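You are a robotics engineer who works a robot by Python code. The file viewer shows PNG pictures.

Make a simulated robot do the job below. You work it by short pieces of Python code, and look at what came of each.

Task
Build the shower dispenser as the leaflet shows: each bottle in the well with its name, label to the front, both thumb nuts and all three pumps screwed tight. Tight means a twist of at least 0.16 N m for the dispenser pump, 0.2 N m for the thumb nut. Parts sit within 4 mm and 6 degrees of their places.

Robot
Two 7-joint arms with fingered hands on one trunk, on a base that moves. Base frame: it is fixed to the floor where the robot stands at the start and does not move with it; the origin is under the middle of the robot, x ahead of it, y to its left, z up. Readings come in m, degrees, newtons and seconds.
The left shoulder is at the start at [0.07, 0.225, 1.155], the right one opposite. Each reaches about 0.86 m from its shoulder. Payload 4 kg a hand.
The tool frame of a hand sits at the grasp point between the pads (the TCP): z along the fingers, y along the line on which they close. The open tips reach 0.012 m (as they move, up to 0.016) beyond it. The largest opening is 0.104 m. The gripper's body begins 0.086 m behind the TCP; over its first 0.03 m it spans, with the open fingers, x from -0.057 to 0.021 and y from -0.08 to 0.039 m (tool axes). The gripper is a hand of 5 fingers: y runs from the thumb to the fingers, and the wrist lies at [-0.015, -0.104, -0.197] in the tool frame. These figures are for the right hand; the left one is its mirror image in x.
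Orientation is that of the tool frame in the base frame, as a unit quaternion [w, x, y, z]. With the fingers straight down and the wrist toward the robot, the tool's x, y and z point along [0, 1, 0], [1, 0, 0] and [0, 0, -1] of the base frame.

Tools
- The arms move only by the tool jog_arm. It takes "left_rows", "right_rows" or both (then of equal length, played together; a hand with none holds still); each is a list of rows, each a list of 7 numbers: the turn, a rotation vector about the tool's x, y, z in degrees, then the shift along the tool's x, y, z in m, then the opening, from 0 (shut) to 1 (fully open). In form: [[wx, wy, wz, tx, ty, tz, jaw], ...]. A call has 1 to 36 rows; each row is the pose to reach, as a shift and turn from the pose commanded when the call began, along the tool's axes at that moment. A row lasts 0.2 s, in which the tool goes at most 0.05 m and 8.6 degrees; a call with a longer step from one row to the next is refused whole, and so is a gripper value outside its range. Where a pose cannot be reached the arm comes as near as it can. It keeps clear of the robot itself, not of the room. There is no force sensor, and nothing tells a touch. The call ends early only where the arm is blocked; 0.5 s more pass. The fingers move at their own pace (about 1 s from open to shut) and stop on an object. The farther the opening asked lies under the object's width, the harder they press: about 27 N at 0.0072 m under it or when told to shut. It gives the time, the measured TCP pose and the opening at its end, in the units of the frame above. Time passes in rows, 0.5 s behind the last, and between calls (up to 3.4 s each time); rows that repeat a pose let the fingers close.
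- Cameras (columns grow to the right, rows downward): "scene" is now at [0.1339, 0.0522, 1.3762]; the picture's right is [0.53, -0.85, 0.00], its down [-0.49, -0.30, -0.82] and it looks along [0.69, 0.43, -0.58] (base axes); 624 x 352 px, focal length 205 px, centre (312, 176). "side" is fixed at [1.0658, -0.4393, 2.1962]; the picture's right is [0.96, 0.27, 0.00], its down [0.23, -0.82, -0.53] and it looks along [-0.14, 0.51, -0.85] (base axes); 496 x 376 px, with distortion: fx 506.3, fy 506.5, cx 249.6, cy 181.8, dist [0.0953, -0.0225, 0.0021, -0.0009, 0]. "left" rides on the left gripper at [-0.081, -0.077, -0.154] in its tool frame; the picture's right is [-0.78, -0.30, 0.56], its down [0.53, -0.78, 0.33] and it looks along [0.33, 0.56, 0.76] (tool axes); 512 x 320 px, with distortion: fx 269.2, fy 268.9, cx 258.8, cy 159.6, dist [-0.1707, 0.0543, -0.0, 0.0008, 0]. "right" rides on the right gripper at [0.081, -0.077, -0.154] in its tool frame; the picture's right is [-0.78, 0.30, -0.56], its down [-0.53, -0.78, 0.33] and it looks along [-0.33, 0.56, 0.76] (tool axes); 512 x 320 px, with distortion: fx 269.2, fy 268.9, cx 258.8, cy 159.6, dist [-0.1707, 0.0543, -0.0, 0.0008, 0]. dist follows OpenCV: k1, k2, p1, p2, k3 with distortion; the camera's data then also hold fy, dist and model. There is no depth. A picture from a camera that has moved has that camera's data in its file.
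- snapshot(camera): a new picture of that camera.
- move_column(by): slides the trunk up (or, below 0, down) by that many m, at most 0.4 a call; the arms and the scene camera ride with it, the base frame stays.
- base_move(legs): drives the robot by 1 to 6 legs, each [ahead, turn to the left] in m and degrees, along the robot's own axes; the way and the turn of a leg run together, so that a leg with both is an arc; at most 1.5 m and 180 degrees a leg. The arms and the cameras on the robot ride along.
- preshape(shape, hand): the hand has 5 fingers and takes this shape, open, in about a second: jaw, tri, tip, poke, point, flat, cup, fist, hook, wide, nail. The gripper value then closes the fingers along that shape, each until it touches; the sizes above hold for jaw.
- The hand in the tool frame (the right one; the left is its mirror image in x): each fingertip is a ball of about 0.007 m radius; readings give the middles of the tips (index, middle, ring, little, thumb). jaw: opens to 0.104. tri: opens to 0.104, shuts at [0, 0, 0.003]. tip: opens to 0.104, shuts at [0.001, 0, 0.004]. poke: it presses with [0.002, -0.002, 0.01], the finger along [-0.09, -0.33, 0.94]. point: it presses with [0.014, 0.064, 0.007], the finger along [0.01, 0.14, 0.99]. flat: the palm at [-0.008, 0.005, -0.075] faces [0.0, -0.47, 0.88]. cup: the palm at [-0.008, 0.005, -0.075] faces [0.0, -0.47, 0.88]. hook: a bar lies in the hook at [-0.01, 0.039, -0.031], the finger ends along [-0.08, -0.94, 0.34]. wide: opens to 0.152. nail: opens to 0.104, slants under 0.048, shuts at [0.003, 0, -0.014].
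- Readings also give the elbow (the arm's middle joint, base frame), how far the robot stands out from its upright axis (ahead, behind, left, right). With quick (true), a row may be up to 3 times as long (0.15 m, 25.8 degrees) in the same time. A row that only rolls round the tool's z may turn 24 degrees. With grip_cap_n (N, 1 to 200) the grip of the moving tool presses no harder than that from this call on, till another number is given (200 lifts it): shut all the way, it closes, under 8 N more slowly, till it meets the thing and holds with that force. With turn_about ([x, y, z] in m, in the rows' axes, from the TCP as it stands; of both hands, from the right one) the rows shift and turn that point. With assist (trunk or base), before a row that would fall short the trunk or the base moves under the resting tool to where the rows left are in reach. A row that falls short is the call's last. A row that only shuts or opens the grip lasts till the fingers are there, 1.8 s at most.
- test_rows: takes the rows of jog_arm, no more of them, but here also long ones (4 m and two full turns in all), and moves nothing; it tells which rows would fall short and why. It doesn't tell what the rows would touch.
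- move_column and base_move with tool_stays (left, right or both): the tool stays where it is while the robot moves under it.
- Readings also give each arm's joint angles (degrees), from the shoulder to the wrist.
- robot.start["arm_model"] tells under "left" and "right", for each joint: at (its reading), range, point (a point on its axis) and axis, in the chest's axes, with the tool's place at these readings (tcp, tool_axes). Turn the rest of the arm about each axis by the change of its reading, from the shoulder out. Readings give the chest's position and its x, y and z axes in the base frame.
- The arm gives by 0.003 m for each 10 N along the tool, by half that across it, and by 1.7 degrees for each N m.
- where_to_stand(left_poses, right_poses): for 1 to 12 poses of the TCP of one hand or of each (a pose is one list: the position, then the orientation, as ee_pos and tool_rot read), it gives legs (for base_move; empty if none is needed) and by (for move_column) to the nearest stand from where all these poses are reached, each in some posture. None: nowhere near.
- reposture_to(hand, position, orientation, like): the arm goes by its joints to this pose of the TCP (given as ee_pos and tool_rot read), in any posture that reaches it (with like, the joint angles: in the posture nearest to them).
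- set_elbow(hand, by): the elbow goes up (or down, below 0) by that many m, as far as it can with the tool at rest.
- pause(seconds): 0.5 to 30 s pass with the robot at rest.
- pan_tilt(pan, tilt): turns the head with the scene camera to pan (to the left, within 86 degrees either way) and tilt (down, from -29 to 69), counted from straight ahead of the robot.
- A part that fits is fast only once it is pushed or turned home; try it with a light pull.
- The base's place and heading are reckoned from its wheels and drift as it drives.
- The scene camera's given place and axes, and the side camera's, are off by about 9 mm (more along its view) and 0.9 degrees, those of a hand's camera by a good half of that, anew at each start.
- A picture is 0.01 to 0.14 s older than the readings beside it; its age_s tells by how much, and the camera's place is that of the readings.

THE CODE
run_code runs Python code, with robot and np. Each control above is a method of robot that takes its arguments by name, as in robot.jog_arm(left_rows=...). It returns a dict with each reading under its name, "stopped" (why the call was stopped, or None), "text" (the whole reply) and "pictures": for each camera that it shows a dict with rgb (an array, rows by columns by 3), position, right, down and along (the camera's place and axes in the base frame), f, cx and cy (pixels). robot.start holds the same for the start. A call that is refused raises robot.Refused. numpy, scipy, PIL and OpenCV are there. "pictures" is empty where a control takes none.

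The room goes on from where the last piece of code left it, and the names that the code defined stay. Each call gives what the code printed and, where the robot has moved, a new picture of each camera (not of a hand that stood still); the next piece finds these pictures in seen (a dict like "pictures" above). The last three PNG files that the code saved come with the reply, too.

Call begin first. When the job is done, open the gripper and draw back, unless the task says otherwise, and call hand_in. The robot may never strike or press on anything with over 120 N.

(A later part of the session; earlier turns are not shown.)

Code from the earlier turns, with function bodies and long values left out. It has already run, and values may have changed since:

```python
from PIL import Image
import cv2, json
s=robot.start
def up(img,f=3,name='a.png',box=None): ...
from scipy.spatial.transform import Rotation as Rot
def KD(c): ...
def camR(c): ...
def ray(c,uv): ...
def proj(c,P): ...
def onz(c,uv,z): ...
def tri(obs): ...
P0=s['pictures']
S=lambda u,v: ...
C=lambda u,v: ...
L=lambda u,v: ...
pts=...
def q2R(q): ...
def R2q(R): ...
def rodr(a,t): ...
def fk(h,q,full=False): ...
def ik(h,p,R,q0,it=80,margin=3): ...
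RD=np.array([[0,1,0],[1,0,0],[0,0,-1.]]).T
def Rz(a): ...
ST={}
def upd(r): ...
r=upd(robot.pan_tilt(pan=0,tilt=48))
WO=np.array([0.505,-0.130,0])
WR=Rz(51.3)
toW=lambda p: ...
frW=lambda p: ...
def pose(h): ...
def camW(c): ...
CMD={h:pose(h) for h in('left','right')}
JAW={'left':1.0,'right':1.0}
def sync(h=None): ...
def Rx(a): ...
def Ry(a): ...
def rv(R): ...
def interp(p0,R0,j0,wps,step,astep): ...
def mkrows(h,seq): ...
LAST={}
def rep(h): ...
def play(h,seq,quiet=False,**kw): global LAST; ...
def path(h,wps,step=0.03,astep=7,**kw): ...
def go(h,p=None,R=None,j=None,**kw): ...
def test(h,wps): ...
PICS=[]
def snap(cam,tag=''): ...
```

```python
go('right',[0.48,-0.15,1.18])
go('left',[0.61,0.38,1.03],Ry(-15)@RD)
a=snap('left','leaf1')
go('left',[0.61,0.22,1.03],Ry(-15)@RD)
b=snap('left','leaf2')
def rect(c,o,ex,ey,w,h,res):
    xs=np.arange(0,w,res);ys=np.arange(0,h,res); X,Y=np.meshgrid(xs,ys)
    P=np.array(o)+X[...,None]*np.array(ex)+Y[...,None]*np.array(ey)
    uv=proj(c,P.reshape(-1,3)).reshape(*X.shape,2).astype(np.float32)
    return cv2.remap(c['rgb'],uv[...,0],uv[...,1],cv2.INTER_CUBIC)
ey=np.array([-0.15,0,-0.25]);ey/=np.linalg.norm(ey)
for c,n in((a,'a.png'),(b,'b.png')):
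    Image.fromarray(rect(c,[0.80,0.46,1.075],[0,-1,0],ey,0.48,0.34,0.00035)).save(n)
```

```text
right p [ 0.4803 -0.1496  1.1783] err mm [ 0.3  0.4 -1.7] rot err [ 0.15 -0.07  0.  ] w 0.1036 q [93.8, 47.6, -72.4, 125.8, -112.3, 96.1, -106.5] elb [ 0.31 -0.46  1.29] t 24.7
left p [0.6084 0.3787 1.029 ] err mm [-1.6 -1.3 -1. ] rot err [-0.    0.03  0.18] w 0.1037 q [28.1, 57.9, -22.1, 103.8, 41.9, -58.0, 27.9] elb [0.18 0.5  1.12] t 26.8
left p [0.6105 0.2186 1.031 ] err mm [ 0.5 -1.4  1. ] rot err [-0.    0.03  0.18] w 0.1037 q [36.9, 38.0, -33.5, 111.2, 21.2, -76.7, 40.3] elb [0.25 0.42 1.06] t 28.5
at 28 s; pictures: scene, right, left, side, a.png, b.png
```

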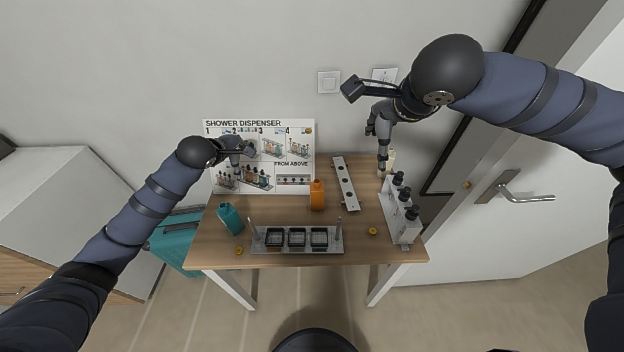

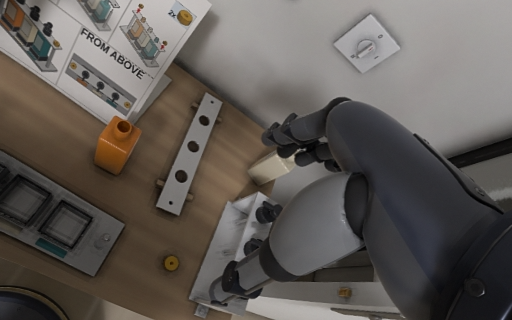

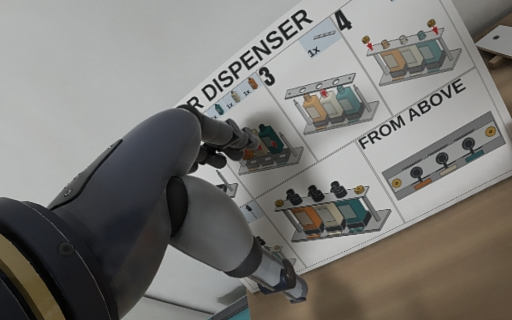

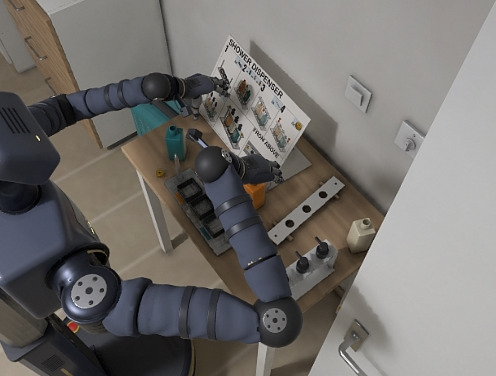

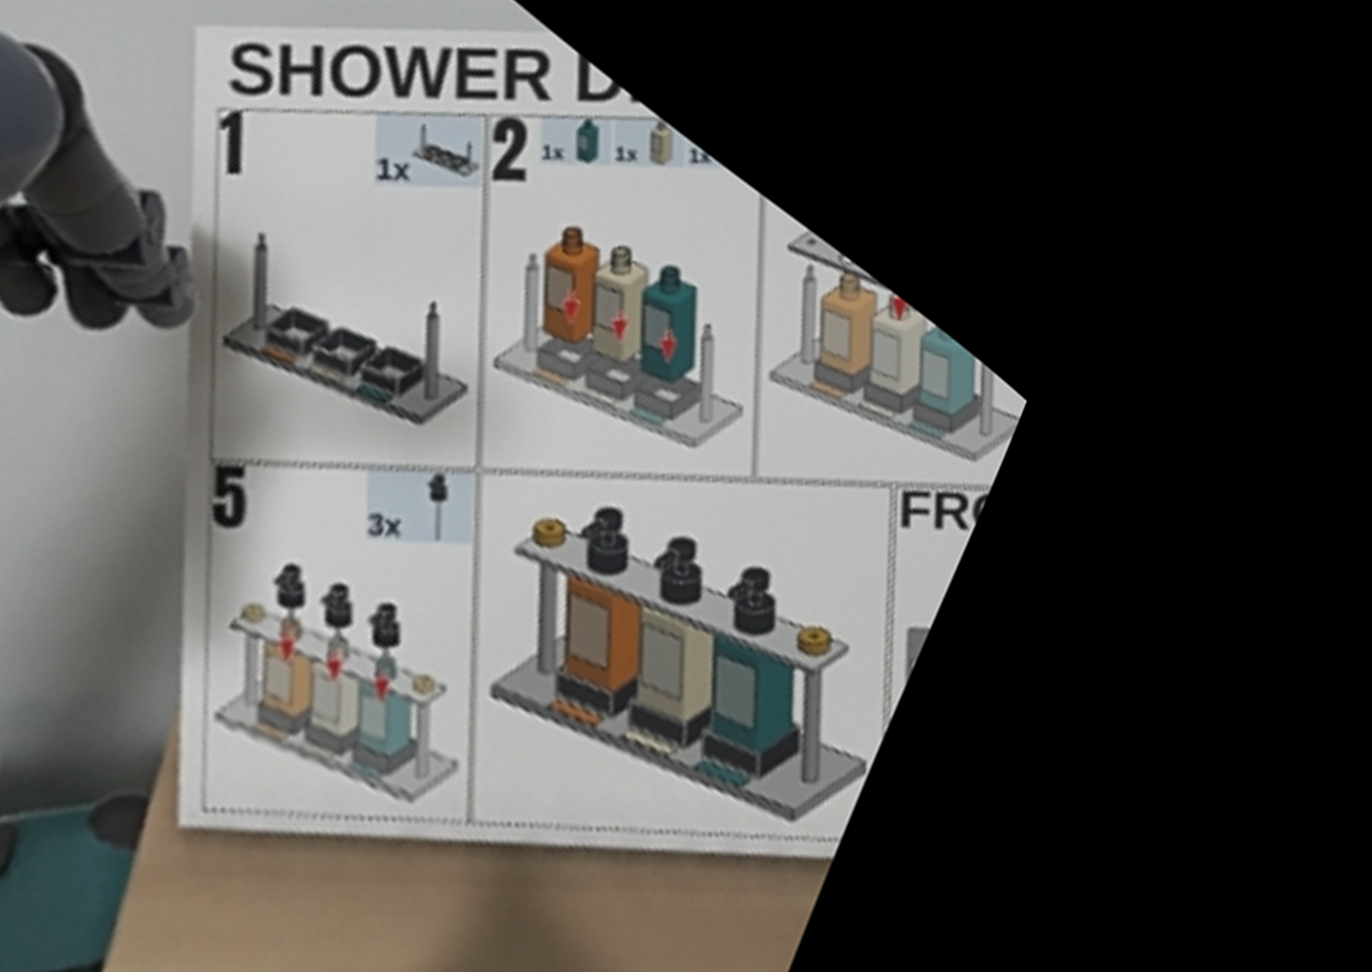

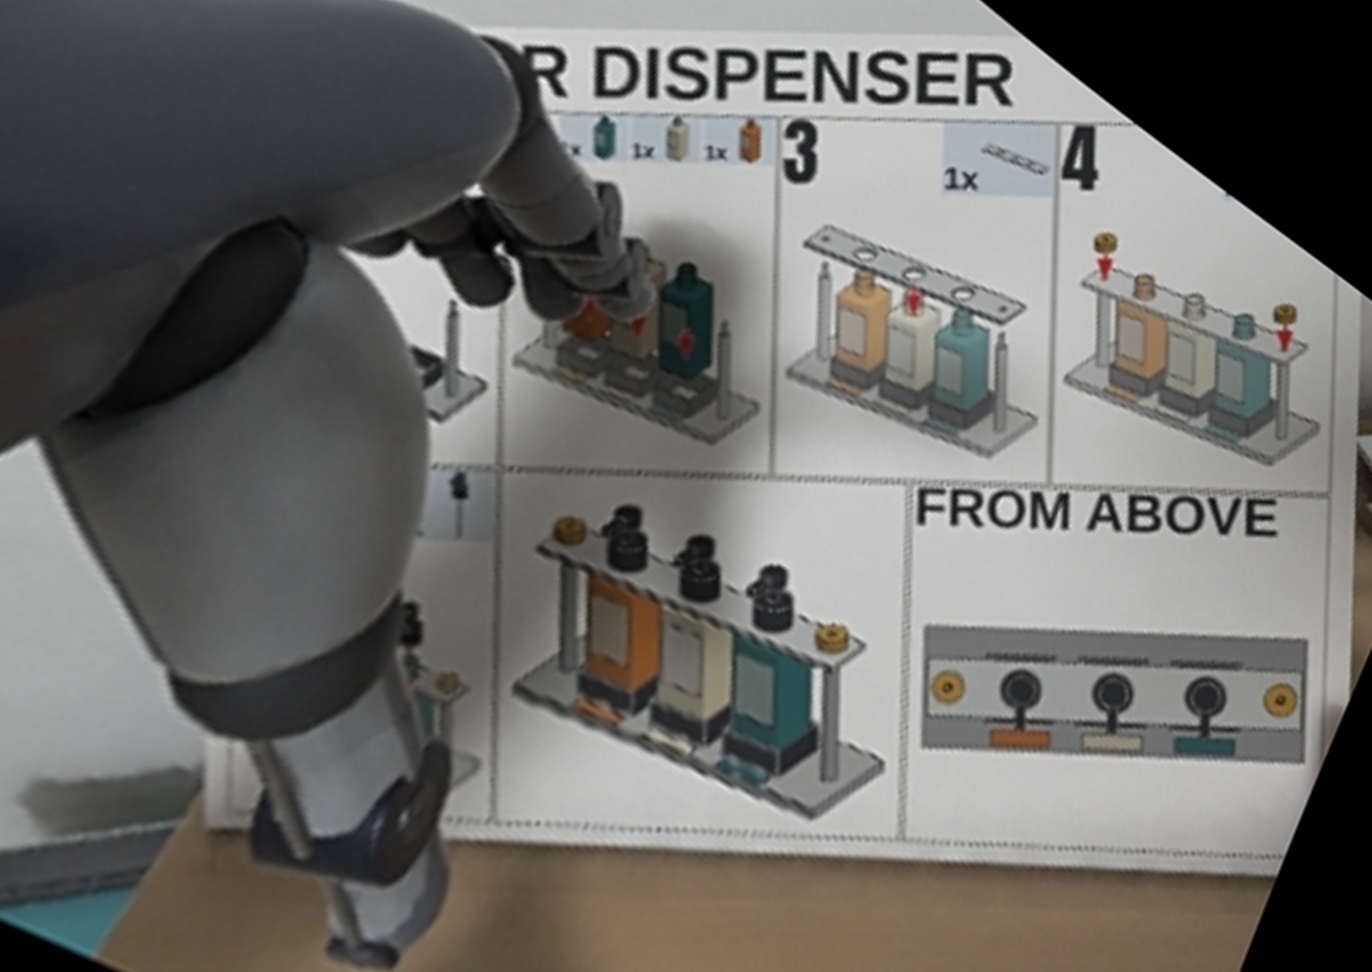

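```python
def ori(yaw=0,pitch=0,roll=0): return Rz(yaw)@Ry(-pitch)@Rx(roll)@RD
views=[([0.55,0.25,1.10],ori(35,5)),([0.50,0.22,1.12],ori(60,10)),([0.55,0.36,1.10],ori(0,35)),([0.52,0.42,1.10],ori(-25,10)),([0.52,0.36,1.08],ori(0,10,-20)),([0.50,0.36,1.10],ori(10,10,20)),([0.43,0.30,1.06],ori(0,0)),([0.40,0.20,1.06],ori(10,15))]
test('left',[(p,R,None) for p,R in views[:4]])
ims=[]
for p,R in views:
    if not go('left',p,R): break
    ims.append(snap('left','cal')['rgb'])
def mont(ims,n=3,name='a.png'):
    ims=list(ims)
    while len(ims)%n: ims.append(np.zeros_like(ims[0]))
    Image.fromarray(np.vstack([np.hstack(ims[i:i+n]) for i in range(0,len(ims),n)])).save(name)
mont(ims)
```

```text
every row is in reach
left fingertips at the last pose, as now bent (base frame): [[0.557, 0.558, 1.107], [0.551, 0.573, 1.106], [0.543, 0.589, 1.11], [0.531, 0.599, 1.128], [0.451, 0.512, 1.088]]
left p [0.5493 0.25   1.1002] err mm [-0.7  0.   0.2] rot err [ 0.13 -0.1   0.15] w 0.1037 q [58.7, 41.3, -48.4, 116.3, 29.2, -114.9, 76.9] elb [0.3  0.43 1.15] t 30.2
left p [0.4991 0.2182 1.1196] err mm [-0.9 -1.8 -0.4] rot err [ 0.02 -0.03 -0.01] w 0.1037 q [106.1, 36.1, -104.2, 117.6, 67.5, -115.3, 134.4] elb [0.34 0.41 1.35] t 32.2
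left p [0.5505 0.3602 1.0999] err mm [ 0.5  0.2 -0.1] rot err [ 0.31  0.08 -0.01] w 0.1037 q [112.6, 86.5, -127.3, 126.5, 5.5, -39.5, 87.5] elb [0.11 0.56 1.27] t 34.6
left p [0.5188 0.4191 1.099 ] err mm [-1.2 -0.9 -1. ] rot err [-0.01  0.01  0.11] w 0.1037 q [118.4, 89.0, -117.8, 104.6, 100.4, -44.2, -13.5] elb [0.1  0.55 1.27] t 37.3
left p [0.5188 0.3576 1.0789] err mm [-1.2 -2.4 -1.1] rot err [ 0.06  0.09 -0.07] w 0.1037 q [113.4, 88.7, -119.5, 114.4, 81.3, -34.0, 34.5] elb [0.1  0.56 1.27] t 38.7
left p [0.4997 0.3592 1.1015] err mm [-0.3 -0.8  1.5] rot err [ 0.16 -0.43 -0.02] w 0.1037 q [111.1, 70.7, -115.8, 129.8, 40.1, -83.0, 70.0] elb [0.19 0.53 1.31] t 40.6
left p [0.4299 0.2981 1.0593] err mm [-0.1 -1.9 -0.7] rot err [ 0.03  0.25 -0.09] w 0.1037 q [107.8, 83.1, -113.7, 137.6, 54.4, -64.7, 63.2] elb [0.13 0.55 1.29] t 41.9
time_s: 42.8
left_ee_pos: [0.56, 0.3666, 1.0602]
left_tool_rot: [0.009, 0.305, 0.952, 0.037]
left_width: 0.1037
left_shape: jaw
left_fingertips: [[-0.0058, 0.0579, 0.0025], [0.0112, 0.0594, 0.0041], [0.0284, 0.0609, 0.0001], [0.0427, 0.0569, -0.018], [-0.0005, -0.0585, 0.0029]]
left_joint angles: [104.9, 78.3, -113.6, 143.8, 43.6, -70.2, 78.5]
left_elbow: [0.1757, 0.332, 1.2949]
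left hand out of reach, approached as far as the arm can: row 2 (row 2: joint 4 at its end (1 is at the shoulder); short by 0.022 m and 4.0 degrees)
right_ee_pos: [0.922, 0.1514, 1.1787]
right_tool_rot: [0.0, 0.331, 0.
left p [0.422  0.2676 1.0602] err mm [22.  67.6  0.2] rot err [-0.91 10.62 -6.77] w 0.1037 q [104.9, 78.3, -113.6, 143.8, 43.6, -70.2, 78.5] elb [0.15 0.55 1.29] t 42.8
at 43 s; pictures: scene, left, side, a.png
```

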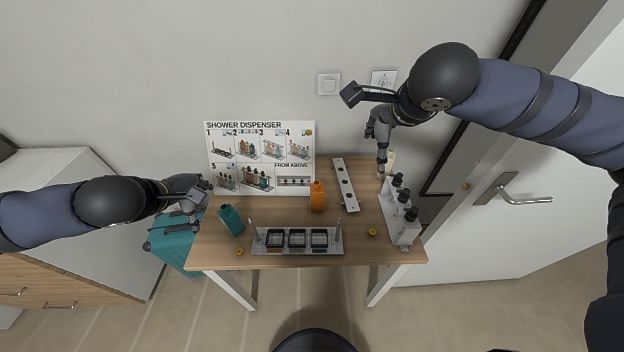

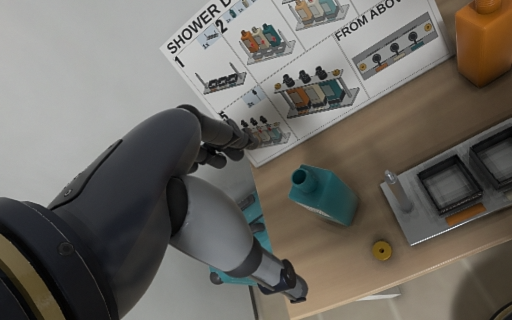

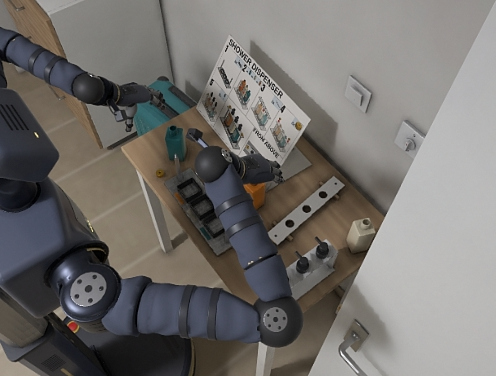

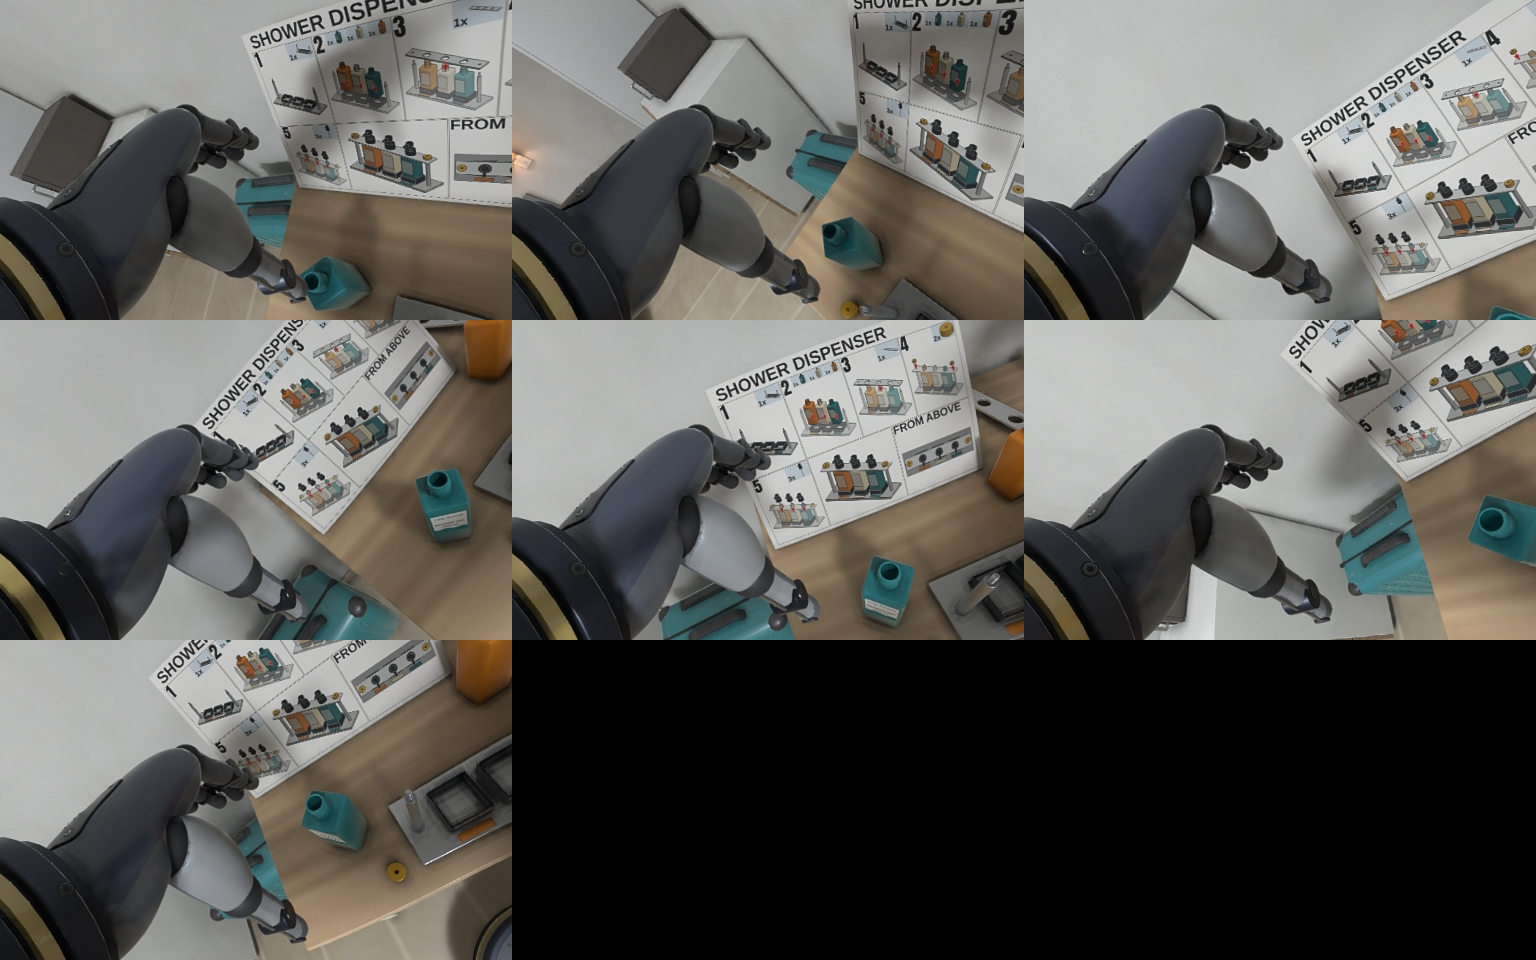

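```python
snap('left','cal')
go('left',[0.46,0.50,1.12],ori(0,0))
views=[([0.52,-0.02,1.10],ori(0,0)),([0.55,0.10,1.10],ori(0,30)),([0.55,0.18,1.10],ori(-30,10)),([0.50,0.18,1.10],ori(-55,5)),([0.52,0.10,1.08],ori(0,10,20)),([0.52,0.02,1.10],ori(30,10)),([0.50,0.08,1.10],ori(-10,10,-20)),([0.43,0.08,1.07],ori(0,0)),([0.43,-0.05,1.07],ori(0,5))]
ims=[]
for p,R in views:
    if not go('right',p,R): break
    ims.append(snap('right','cal')['rgb'])
mont(ims)
```

```text
left p [0.4609 0.5025 1.1193] err mm [ 0.9  2.5 -0.7] rot err [-0.15  0.07 -0.09] w 0.1037 q [109.5, 97.0, -99.8, 107.6, 83.7, -63.5, 11.9] elb [0.06 0.55 1.27] t 45.1
right p [ 0.5209 -0.0175  1.101 ] err mm [0.9 2.5 1. ] rot err [-0.11 -0.04  0.06] w 0.1036 q [87.4, 23.8, -82.9, 111.1, -127.1, 93.5, -96.2] elb [ 0.38 -0.34  1.26] t 46.9
right p [0.5518 0.1    1.097 ] err mm [ 1.8 -0.  -3. ] rot err [-0.18  0.03 -0.43] w 0.1036 q [94.1, 1.2, -103.9, 102.9, -153.7, 94.6, -72.5] elb [ 0.4  -0.21  1.29] t 48.4
time_s: 50.1
left_ee_pos: [0.4027, 0.5427, 1.119]
left_tool_rot: [0.001, 0.332, 0.943, -0.001]
left_width: 0.1037
left_shape: jaw
left_fingertips: [[-0.0058, 0.0579, 0.0025], [0.0112, 0.0594, 0.0041], [0.0284, 0.0609, 0.0001], [0.0427, 0.0569, -0.018], [-0.0005, -0.0585, 0.0029]]
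left_joint angles: [109.9, 97.0, -100.2, 107.7, 83.5, -63.6, 12.0]
left_elbow: [0.1074, 0.2594, 1.2651]
right_ee_pos: [0.7153, 0.4064, 1.0983]
right_tool_rot: [0.055, 0.541, 0.835, 0.089]
right_width: 0.1036
right_shape: jaw
right_fingertips: [[0.0063, 0.0581, 0.0023], [-0.0108, 0.0597, 0.0033], [-0.0273, 0.0593, -0.0
right p [0.5501 0.1713 1.0983] err mm [ 0.1 -8.7 -1.7] rot err [-0.73 -1.88  2.84] w 0.1036 q [92.2, -21.6, -93.4, 64.1, -132.4, 104.7, -72.3] elb [ 0.37 -0.09  1.28] t 50.1
at 50 s; pictures: scene, right, left, side, a.png
```

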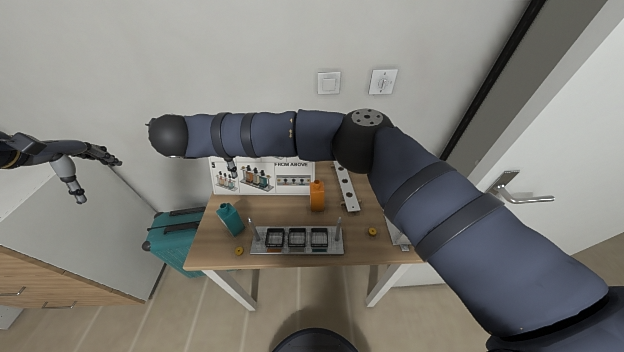

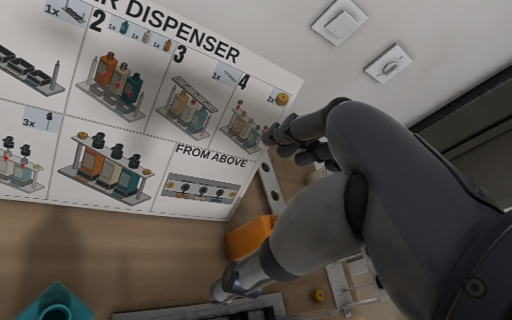

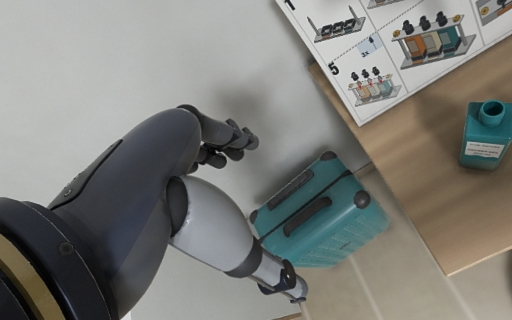

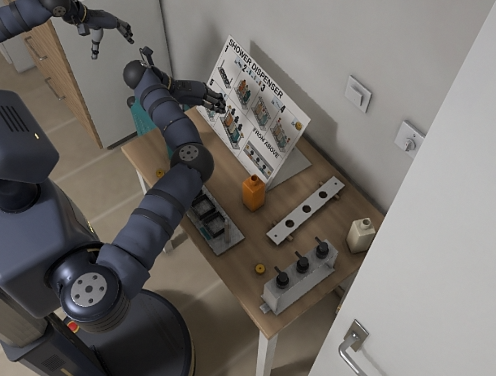

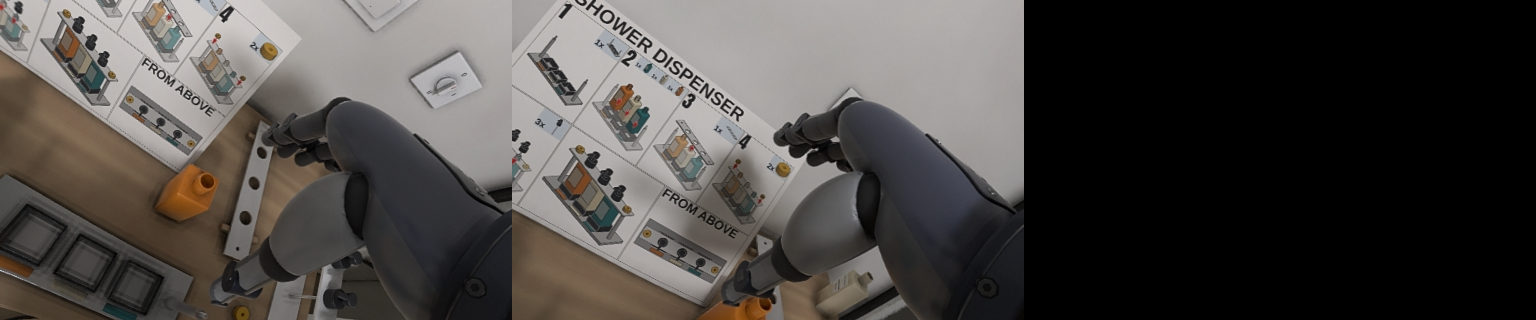

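```python
def play(h,seq,quiet=False,**kw):
    global LAST
    while seq:
        n=36
        for k in range(1,min(36,len(seq))+1):
            if np.linalg.norm(rv(CMD[h][1].T@seq[k-1][1]))>170: n=k-1;break
        part,seq=seq[:n],seq[n:]
        r=upd(robot.jog_arm(**{h+'_rows':mkrows(h,part)},**kw)); LAST=r
        CMD[h]=(part[-1][0],part[-1][1]); JAW[h]=part[-1][2]
        extra=[l for l in r['text'].split('\n') if l.split(':')[0] not in KEYS]
        if extra: print('NOTE',extra)
        if r['stopped'] or 'short' in r['text']:
            rep(h); sync(h); return False
    if not quiet: rep(h)
    return True
KEYS=set(s.keys())
snap('right','cal')
views=[([0.47,0.08,1.10],ori(-50,5)),([0.50,0.06,1.08],ori(0,10,20)),([0.52,0.02,1.10],ori(30,10)),([0.50,0.06,1.10],ori(-10,10,-20)),([0.43,0.06,1.07],ori(0,0)),([0.43,-0.07,1.07],ori(0,5)),([0.45,-0.17,1.07],ori(-20,0)),([0.52,-0.25,1.10],ori(-20,0))]
ims=[]
for p,R in views:
    go('right',p,R)
    ims.append(snap('right','cal')['rgb'])
mont(ims)
```

```text
NOTE ["right joints allow a turn about the tool's z of: [40.0, -120.0]"]
right p [0.4706 0.0795 1.0992] err mm [ 0.6 -0.5 -0.8] rot err [ 0.04 -0.1   0.  ] w 0.1036 q [100.5, -10.4, -97.4, 85.9, -104.3, 115.5, -39.1] elb [ 0.39 -0.15  1.33] t 51.6
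NOTE ["right joints allow a turn about the tool's z of: [290.0, -150.0]"]
right p [0.5009 0.0601 1.0797] err mm [ 0.9  0.1 -0.3] rot err [ 0.07 -0.06 -0.05] w 0.1036 q [99.7, 20.2, -105.8, 118.9, -141.1, 70.0, -60.4] elb [ 0.38 -0.32  1.32] t 54.0
NOTE ["right joints allow a turn about the tool's z of: [310.0, -30.0]"]
right p [0.5231 0.0198 1.0992] err mm [ 3.1 -0.2 -0.8] rot err [ 0.21 -0.43  0.29] w 0.1036 q [111.6, 25.7, -113.5, 115.4, -128.3, 49.7, -99.5] elb [ 0.36 -0.35  1.38] t 55.4
NOTE ["right joints allow a turn about the tool's z of: [30.0, -80.0]"]
right p [0.5014 0.0605 1.0993] err mm [ 1.4  0.5 -0.7] rot err [ 0.14 -0.12 -0.07] w 0.1036 q [108.1, -8.2, -107.3, 92.3, -112.0, 101.9, -77.5] elb [ 0.38 -0.16  1.37] t 57.4
NOTE ["right joints allow a turn about the tool's z of: [300.0, -70.0]"]
right p [0.4328 0.0582 1.0716] err mm [ 2.8 -1.8  1.6] rot err [ 0.48 -0.32  0.42] w 0.1036 q [99.4, 8.5, -99.5, 116.7, -120.9, 90.3, -69.8] elb [ 0.4  -0.25  1.32] t 58.6
NOTE ["right joints allow a turn about the tool's z of: [280.0, -70.0]"]
right p [ 0.4333 -0.069   1.0708] err mm [3.3 1.  0.8] rot err [0.03 0.03 0.24] w 0.1036 q [102.0, 32.1, -105.5, 135.6, -130.3, 87.6, -72.1] elb [ 0.36 -0.38  1.33] t 60.7
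NOTE ["right joints allow a turn about the tool's z of: [280.0, -70.0]"]
right p [ 0.4539 -0.1704  1.0681] err mm [ 3.9 -0.4 -1.9] rot err [ 0.06 -0.34  0.13] w 0.1036 q [102.5, 46.5, -106.0, 133.9, -124.2, 90.6, -70.8] elb [ 0.31 -0.45  1.32] t 61.9
NOTE ["right joints allow a turn about the tool's z of: [290.0, -50.0]"]
right p [ 0.5197 -0.251   1.0999] err mm [-0.3 -1.  -0.1] rot err [ 0.15 -0.21  0.29] w 0.1036 q [105.8, 58.3, -104.6, 122.0, -120.8, 80.8, -93.1] elb [ 0.26 -0.49  1.32] t 63.3
at 63 s; pictures: scene, right, side, a.png
```

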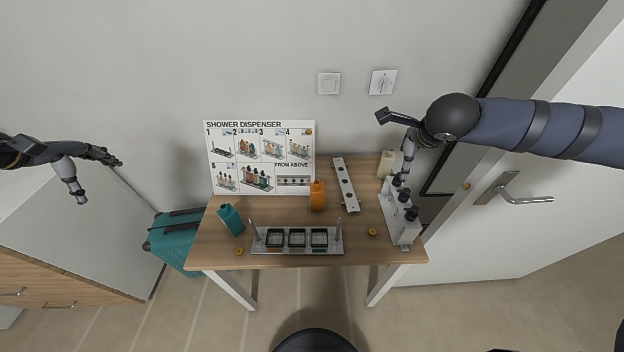

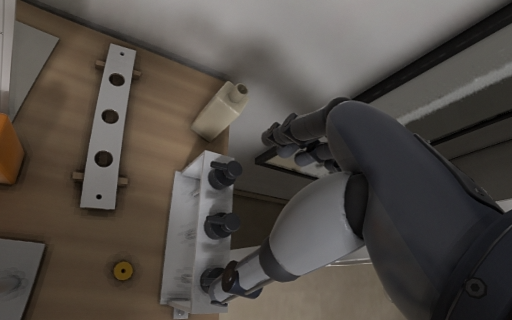

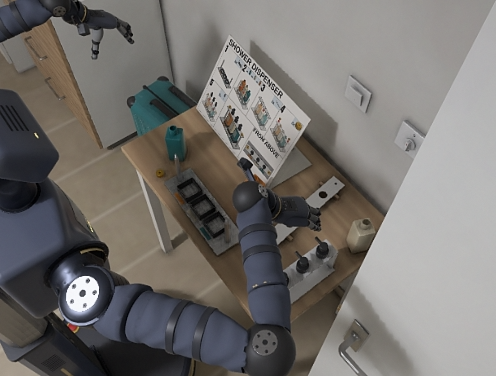

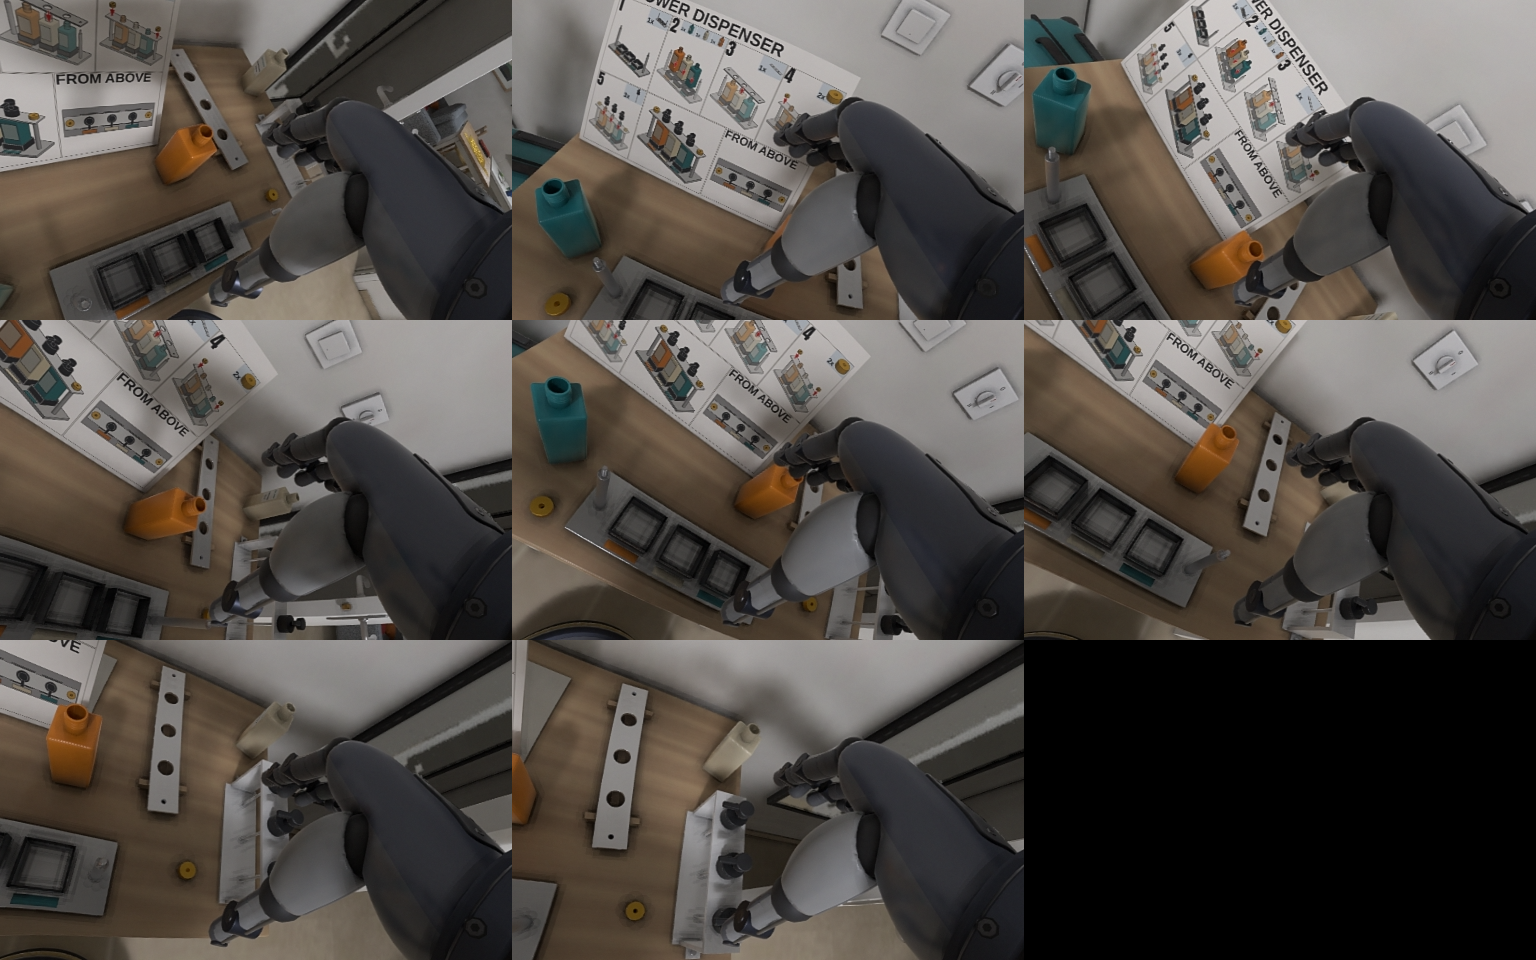

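```python
import time
def handmask(h):
    m=np.full((320,512),255,np.uint8)
    if h=='right': poly=[(345,88),(512,195),(512,320),(330,320),(260,308),(200,315),(200,280),(255,235),(272,190),(280,170),(250,140),(275,108)]
    else: poly=[(185,97),(0,185),(0,320),(250,320),(315,312),(315,280),(265,235),(240,185),(270,150),(245,110)]
    cv2.fillPoly(m,[np.array(poly)],0); m[:3]=0;m[-3:]=0;m[:,:3]=0;m[:,-3:]=0
    return m
HM={h:handmask(h) for h in('left','right')}
res=0.0007; LO=np.array([0.80,0.46,1.075]); LX=np.array([0,-1.,0]); LY=ey
def rectg(c):
    g=cv2.cvtColor(c['rgb'],cv2.COLOR_RGB2GRAY); d=dict(c); d['rgb']=g; a=rect(d,LO,LX,LY,0.48,0.34,res)
    d['rgb']=HM[c['cam']]; m=rect(d,LO,LX,LY,0.48,0.34,res)
    return a,(m>250).astype(np.uint8)*255
RG={c['id']:rectg(c) for c in PICS}
ref,refm=RG[6]
lm=np.zeros_like(refm); lm[25:400,105:650]=255
fp=cv2.goodFeaturesToTrack(ref,160,0.03,14,mask=cv2.erode(refm&lm,np.ones((31,31))),blockSize=9)[:,0].astype(int)
def hp(a): a=a.astype(np.float32); return cv2.GaussianBlur(a,(0,0),1.2)-cv2.GaussianBlur(a,(0,0),8)
refh=hp(ref); OBS=[]
for c in PICS:
    a,m=RG[c['id']]; ah=hp(a); me=cv2.erode(m,np.ones((33,33))); mm=[]
    for i,(x,y) in enumerate(fp):
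        w=14;sr=26
        if y-w-sr<0 or x-w-sr<0 or y+w+sr>=a.shape[0] or x+w+sr>=a.shape[1]: continue
        cc=cv2.matchTemplate(ah[y-w-sr:y+w+sr+1,x-w-sr:x+w+sr+1],refh[y-w:y+w+1,x-w:x+w+1],cv2.TM_CCOEFF_NORMED)
        _,mx,_,(u,v)=cv2.minMaxLoc(cc)
        if mx<0.8 or min(u,v)<1 or max(u,v)>2*sr-1: continue
        du=0.5*(cc[v,u-1]-cc[v,u+1])/(cc[v,u-1]-2*mx+cc[v,u+1]); dv=0.5*(cc[v-1,u]-cc[v+1,u])/(cc[v-1,u]-2*mx+cc[v+1,u])
        X,Y=x+u+du-sr,y+v+dv-sr
        if not me[int(Y),int(X)]: continue
        mm.append((i,X,Y))
    if len(mm)<10: print(c['id'],'few',len(mm)); continue
    mm=np.array(mm); H,inl=cv2.findHomography(fp[mm[:,0].astype(int)].astype(float),mm[:,1:],cv2.RANSAC,1.2)
    mm=mm[inl[:,0]>0]
    uv=proj(c,LO+mm[:,1:2]*res*LX+mm[:,2:3]*res*LY)
    OBS.append((c['id'],mm[:,0].astype(int),uv)); print(c['id'],c['cam'],len(mm),end='; ')
for c in PICS[:3]+PICS[10:13]:
    print(c['cam'],(c['position']-c['tp'])@c['tR'],rv(c['tR'].T@camR(c)))
```

```text
0 left 91; 1 left 97; 2 left 119; 3 left 86; 4 left 125; 5 left 140; 6 left 159; 7 left 55; 8 left 77; 9 left 98; 10 right 72; 11 right 142; 12 right 132; 13 right 43; 14 right 132; 15 right 135; 16 right 56; 17 right 69; 18 right 37; 19 few 2
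20 few 0
left [-0.08   -0.0774 -0.1544] [ -38.3676  -38.4882 -143.3823]
left [-0.0811 -0.0771 -0.1547] [ -38.6177  -38.4061 -143.5377]
left [-0.0822 -0.0758 -0.1533] [ -38.5535  -38.5343 -143.5676]
right [ 0.0793 -0.0766 -0.1543] [-38.6524  38.3701 143.715 ]
right [ 0.0794 -0.0766 -0.1536] [-38.304   38.5106 143.6306]
right [ 0.0799 -0.0757 -0.1551] [-38.5198  38.4537 143.674 ]
at 63 s; pictures: none, as the robot has not moved
```

```python
from scipy.sparse import lil_matrix
ids=[o[0] for o in OBS]; nv=len(ids); nf=len(fp)
def rvm(v): return cv2.Rodrigues(np.array(v,float))[0]
def mkcam(c,pos,R):
    d=dict(c); d['position']=pos; d['right'],d['down'],d['along']=R.T; return d
def unpack(x): return x[:12].reshape(2,6),x[12:18],x[18:18+6*nv].reshape(nv,6),x[18+6*nv:].reshape(nf,2)
def camof(c,he,dv):
    R=camR(c); e=he[0 if c['cam']=='left' else 1]
    return mkcam(c,c['position']+R@e[:3]+dv[:3],rvm(dv[3:])@R@rvm(e[3:]))
def resid(x):
    he,pl,dv,f=unpack(x); Rp=rvm(pl[3:]); xy=fp*res+f
    P=LO+pl[:3]+(xy[:,:1]*LX+xy[:,1:]*LY)@Rp.T
    out=[]
    for k,(i,ix,uv) in enumerate(OBS):
        out.append((proj(camof(PICS[i],he,dv[k]),P[ix])-uv).ravel()/0.25)
    out+= [(dv/np.array([.001]*3+[.002]*3)).ravel(),f.ravel()/0.01,(he/np.array([.005]*3+[.01]*3)).ravel()]
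    return np.concatenate(out)
x0=np.zeros(18+6*nv+2*nf); m=len(resid(x0)); Sp=lil_matrix((m,len(x0)),dtype=int); r0=0
for k,(i,ix,uv) in enumerate(OBS):
    n=2*len(ix); Sp[r0:r0+n,:18]=1; Sp[r0:r0+n,18+6*k:24+6*k]=1
    for j,t in enumerate(ix): Sp[r0+2*j:r0+2*j+2,18+6*nv+2*t:20+6*nv+2*t]=1
    r0+=n
for j in range(6*nv+2*nf): Sp[r0+j,18+j]=1
r0+=6*nv+2*nf
for j in range(12): Sp[r0+j,j]=1
from scipy.optimize._numdiff import approx_derivative, group_columns
grp=group_columns(Sp); x=x0.copy()
for it in range(8):
    r_=resid(x); J=approx_derivative(resid,x,sparsity=(Sp,grp),abs_step=1e-6,method='2-point').toarray()
    w=1/np.sqrt(np.maximum(1,np.abs(r_)/2)) if it>2 else np.ones(m)
    Hh=(J*w[:,None]).T@(J*w[:,None]); x-=np.linalg.solve(Hh+1e-3*np.eye(len(x)),(J*w[:,None]).T@(r_*w))
he,pl,dv,f=unpack(x); sd=np.sqrt(np.diag(np.linalg.inv(Hh)))
print('rms',np.sqrt(np.mean(resid(x)**2))); print(he*1000,sd[:12]*1000,pl)
HE=he.copy()
for h in('left','right'):
    A={'cam':[],'tp':[],'cmd':[]}
    for k,i in enumerate(ids):
        c=PICS[i]
        if c['cam']!=h: continue
        cc=camof(c,he,dv[k]); A['cam'].append(dv[k]*np.array([1000]*3+[57.3]*3))
        for key,(p,R) in (('tp',(c['tp'],c['tR'])),('cmd',c['cmd'])):
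            A[key].append(np.r_[(cc['position']-p)@R*1000,rv(R.T@camR(cc))])
    for key in A: print(h,key,np.mean(A[key],0),np.std(A[key],0))
```

```text
rms 0.26300737086875214
[[-2.0832  2.2696 -2.5614  2.9685 -0.5373 -5.6959]
 [-0.1097  4.8243  5.9194  1.0737  7.2953 -7.5029]] [0.926  0.9279 0.9919 1.6504 1.6115 1.6897 0.9999 0.9537 1.01   1.6838 1.6709 1.7641] [ 0.0103 -0.0005 -0.0103 -0.0254 -0.0171 -0.0221]
left cam [ 0.0122 -0.0774  0.0572 -0.0039 -0.0081 -0.0019] [0.4041 0.4991 0.5379 0.0618 0.0149 0.071 ]
left tp [ -78.7903  -79.3765 -156.4672  -38.531   -38.8912 -143.7899] [0.6609 0.6195 0.5396 0.0825 0.066  0.0658]
left cmd [ -79.7474  -79.9322 -156.2359  -38.622   -38.881  -143.7974] [0.8254 0.9318 0.6283 0.1241 0.2155 0.1141]
right cam [-0.0136  0.086  -0.0635  0.0036  0.0068 -0.0046] [0.4421 0.4675 0.5228 0.0697 0.0376 0.0362]
right tp [  76.4418  -76.7842 -148.0283  -39.1831   38.453   143.1427] [0.8313 0.3395 0.595  0.0826 0.0741 0.0523]
right cmd [  76.3651  -75.76   -147.546   -39.1414   38.6115  143.0902] [1.6094 1.1042 1.3577 0.2756 0.3096 0.1457]
at 63 s; pictures: none, as the robot has not moved
```

```python
TC={'left':(np.array([-78.79,-79.38,-156.47])/1000,rvm(np.radians([-38.531,-38.891,-143.790]))),'right':(np.array([76.44,-76.78,-148.03])/1000,rvm(np.radians([-39.183,38.453,143.143])))}
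def cal(c):
    h=c['cam']
    if h not in TC: return c
    if c['id'] in ids: d=camof(c,HE,dv[ids.index(c['id'])])
    else:
        a=camof(c,HE,np.zeros(6)); p=c['tp']+c['tR']@TC[h][0]; R=c['tR']@TC[h][1]; Ra=camR(a)
        d=mkcam(c,(p+a['position'])/2,R@rvm(np.radians(rv(R.T@Ra))/2))
    R=camR(d)@TC[h][1].T; d['tR2']=R; d['tp2']=d['position']-R@TC[h][0]
    return d
CP={c['id']:cal(c) for c in PICS}
def look(h,tag=''):
    c=cal(snap(h,tag)); CP[c['id']]=c; return c
def toolcam(h):
    c=dict(P0[h]); return mkcam(c,*TC[h])
def view(c,box=None,f=3,lines=(),dots=(),name=None,gain=1.0,grid=False):
    img=c['rgb']; box=box or (0,0,img.shape[1],img.shape[0]); x0,y0,x1,y1=[int(v) for v in box]
    M=np.array([[f,0,(0.5-x0)*f-0.5],[0,f,(0.5-y0)*f-0.5]],float)
    im=cv2.warpAffine(img,M,(int((x1-x0)*f),int((y1-y0)*f)),flags=cv2.INTER_CUBIC)
    if gain!=1: im=(255*(im/255.)**(1/gain)).astype(np.uint8)
    T=lambda uv:(uv*f+M[:,2])
    cols=[(255,0,0),(0,255,0),(0,128,255),(255,255,0),(255,0,255),(0,255,255)]
    if grid:
        for gx in range((x0//10+1)*10,x1,10):
            X=int(gx*f+M[0,2]); cv2.line(im,(X,0),(X,8),(255,255,0),1); cv2.putText(im,str(gx),(X-12,20),0,0.35,(255,255,0),1)
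        for gy in range((y0//10+1)*10,y1,10):
            Y=int(gy*f+M[1,2]); cv2.line(im,(0,Y),(8,Y),(255,255,0),1); cv2.putText(im,str(gy),(10,Y+4),0,0.35,(255,255,0),1)
    for k,l in enumerate(lines):
        col=cols[0]
        if isinstance(l,tuple): l,ci=l; col=cols[ci]
        l=np.array(l,float)
        if ((l-c['position'])@c['along']).min()<0.01: continue
        cv2.polylines(im,[np.round(T(proj(c,l))*16).astype(np.int32)],False,col,1,cv2.LINE_AA,4)
    for d in dots:
        u=T(proj(c,d))[0]; cv2.circle(im,tuple(np.round(u*16).astype(int)),40,(0,255,0),-1,cv2.LINE_AA,4)
    if name: Image.fromarray(im).save(name)
    return im
def circ(p,r,n=(0,0,1),N=40):
    n=np.array(n,float);n/=np.linalg.norm(n); a=np.cross(n,[1,0.1,0.03]);a/=np.linalg.norm(a);b=np.cross(n,a); t=np.linspace(0,2*np.pi,N)[:,None]
    return np.array(p)+r*(np.cos(t)*a+np.sin(t)*b)
def around(c,P,r=40):
    u,v=proj(c,P)[0]; return (int(u)-r,int(v)-r,int(u)+r,int(v)+r)
ims=[]
for h,i in(('right',17),('left',8)):
    c=toolcam(h); c['rgb']=PICS[i]['rgb']; tips=np.array(ST[h+'_fingertips'])
    for t in (tips[0],tips[4]):
        ims.append(view(c,around(c,t,35),8,[circ(k,0.007,k-c['position']) for k in tips],gain=1.5))
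mont(ims,2)
def top(c,z,x0,x1,y0,y1,res=0.0003,gain=1.3,name=None,tick=0.01):
    im=rect(c,[x1,y1,z],[0,-1,0],[-1,0,0],y1-y0,x1-x0,res); im=(255*(im/255.)**(1/gain)).astype(np.uint8)
    for y in np.arange(np.ceil(y0/tick)*tick,y1,tick):
        X=int(round((y1-y)/res)); cv2.line(im,(X,0),(X,8),(255,255,0),1); cv2.putText(im,'%d'%round(y*1000),(X-12,20),0,0.33,(255,255,0),1)
    for x in np.arange(np.ceil(x0/tick)*tick,x1,tick):
        Y=int(round((x1-x)/res)); cv2.line(im,(0,Y),(8,Y),(255,255,0),1); cv2.putText(im,'%d'%round(x*1000),(10,Y+4),0,0.33,(255,255,0),1)
    if name: Image.fromarray(im).save(name)
    return im
view(CP[17],(0,40,280,300),5,name='b.png',gain=1.4)
view(CP[18],(0,70,280,300),5,name='c.png',gain=1.4)
```

```text
at 63 s; pictures: a.png, b.png, c.png
```

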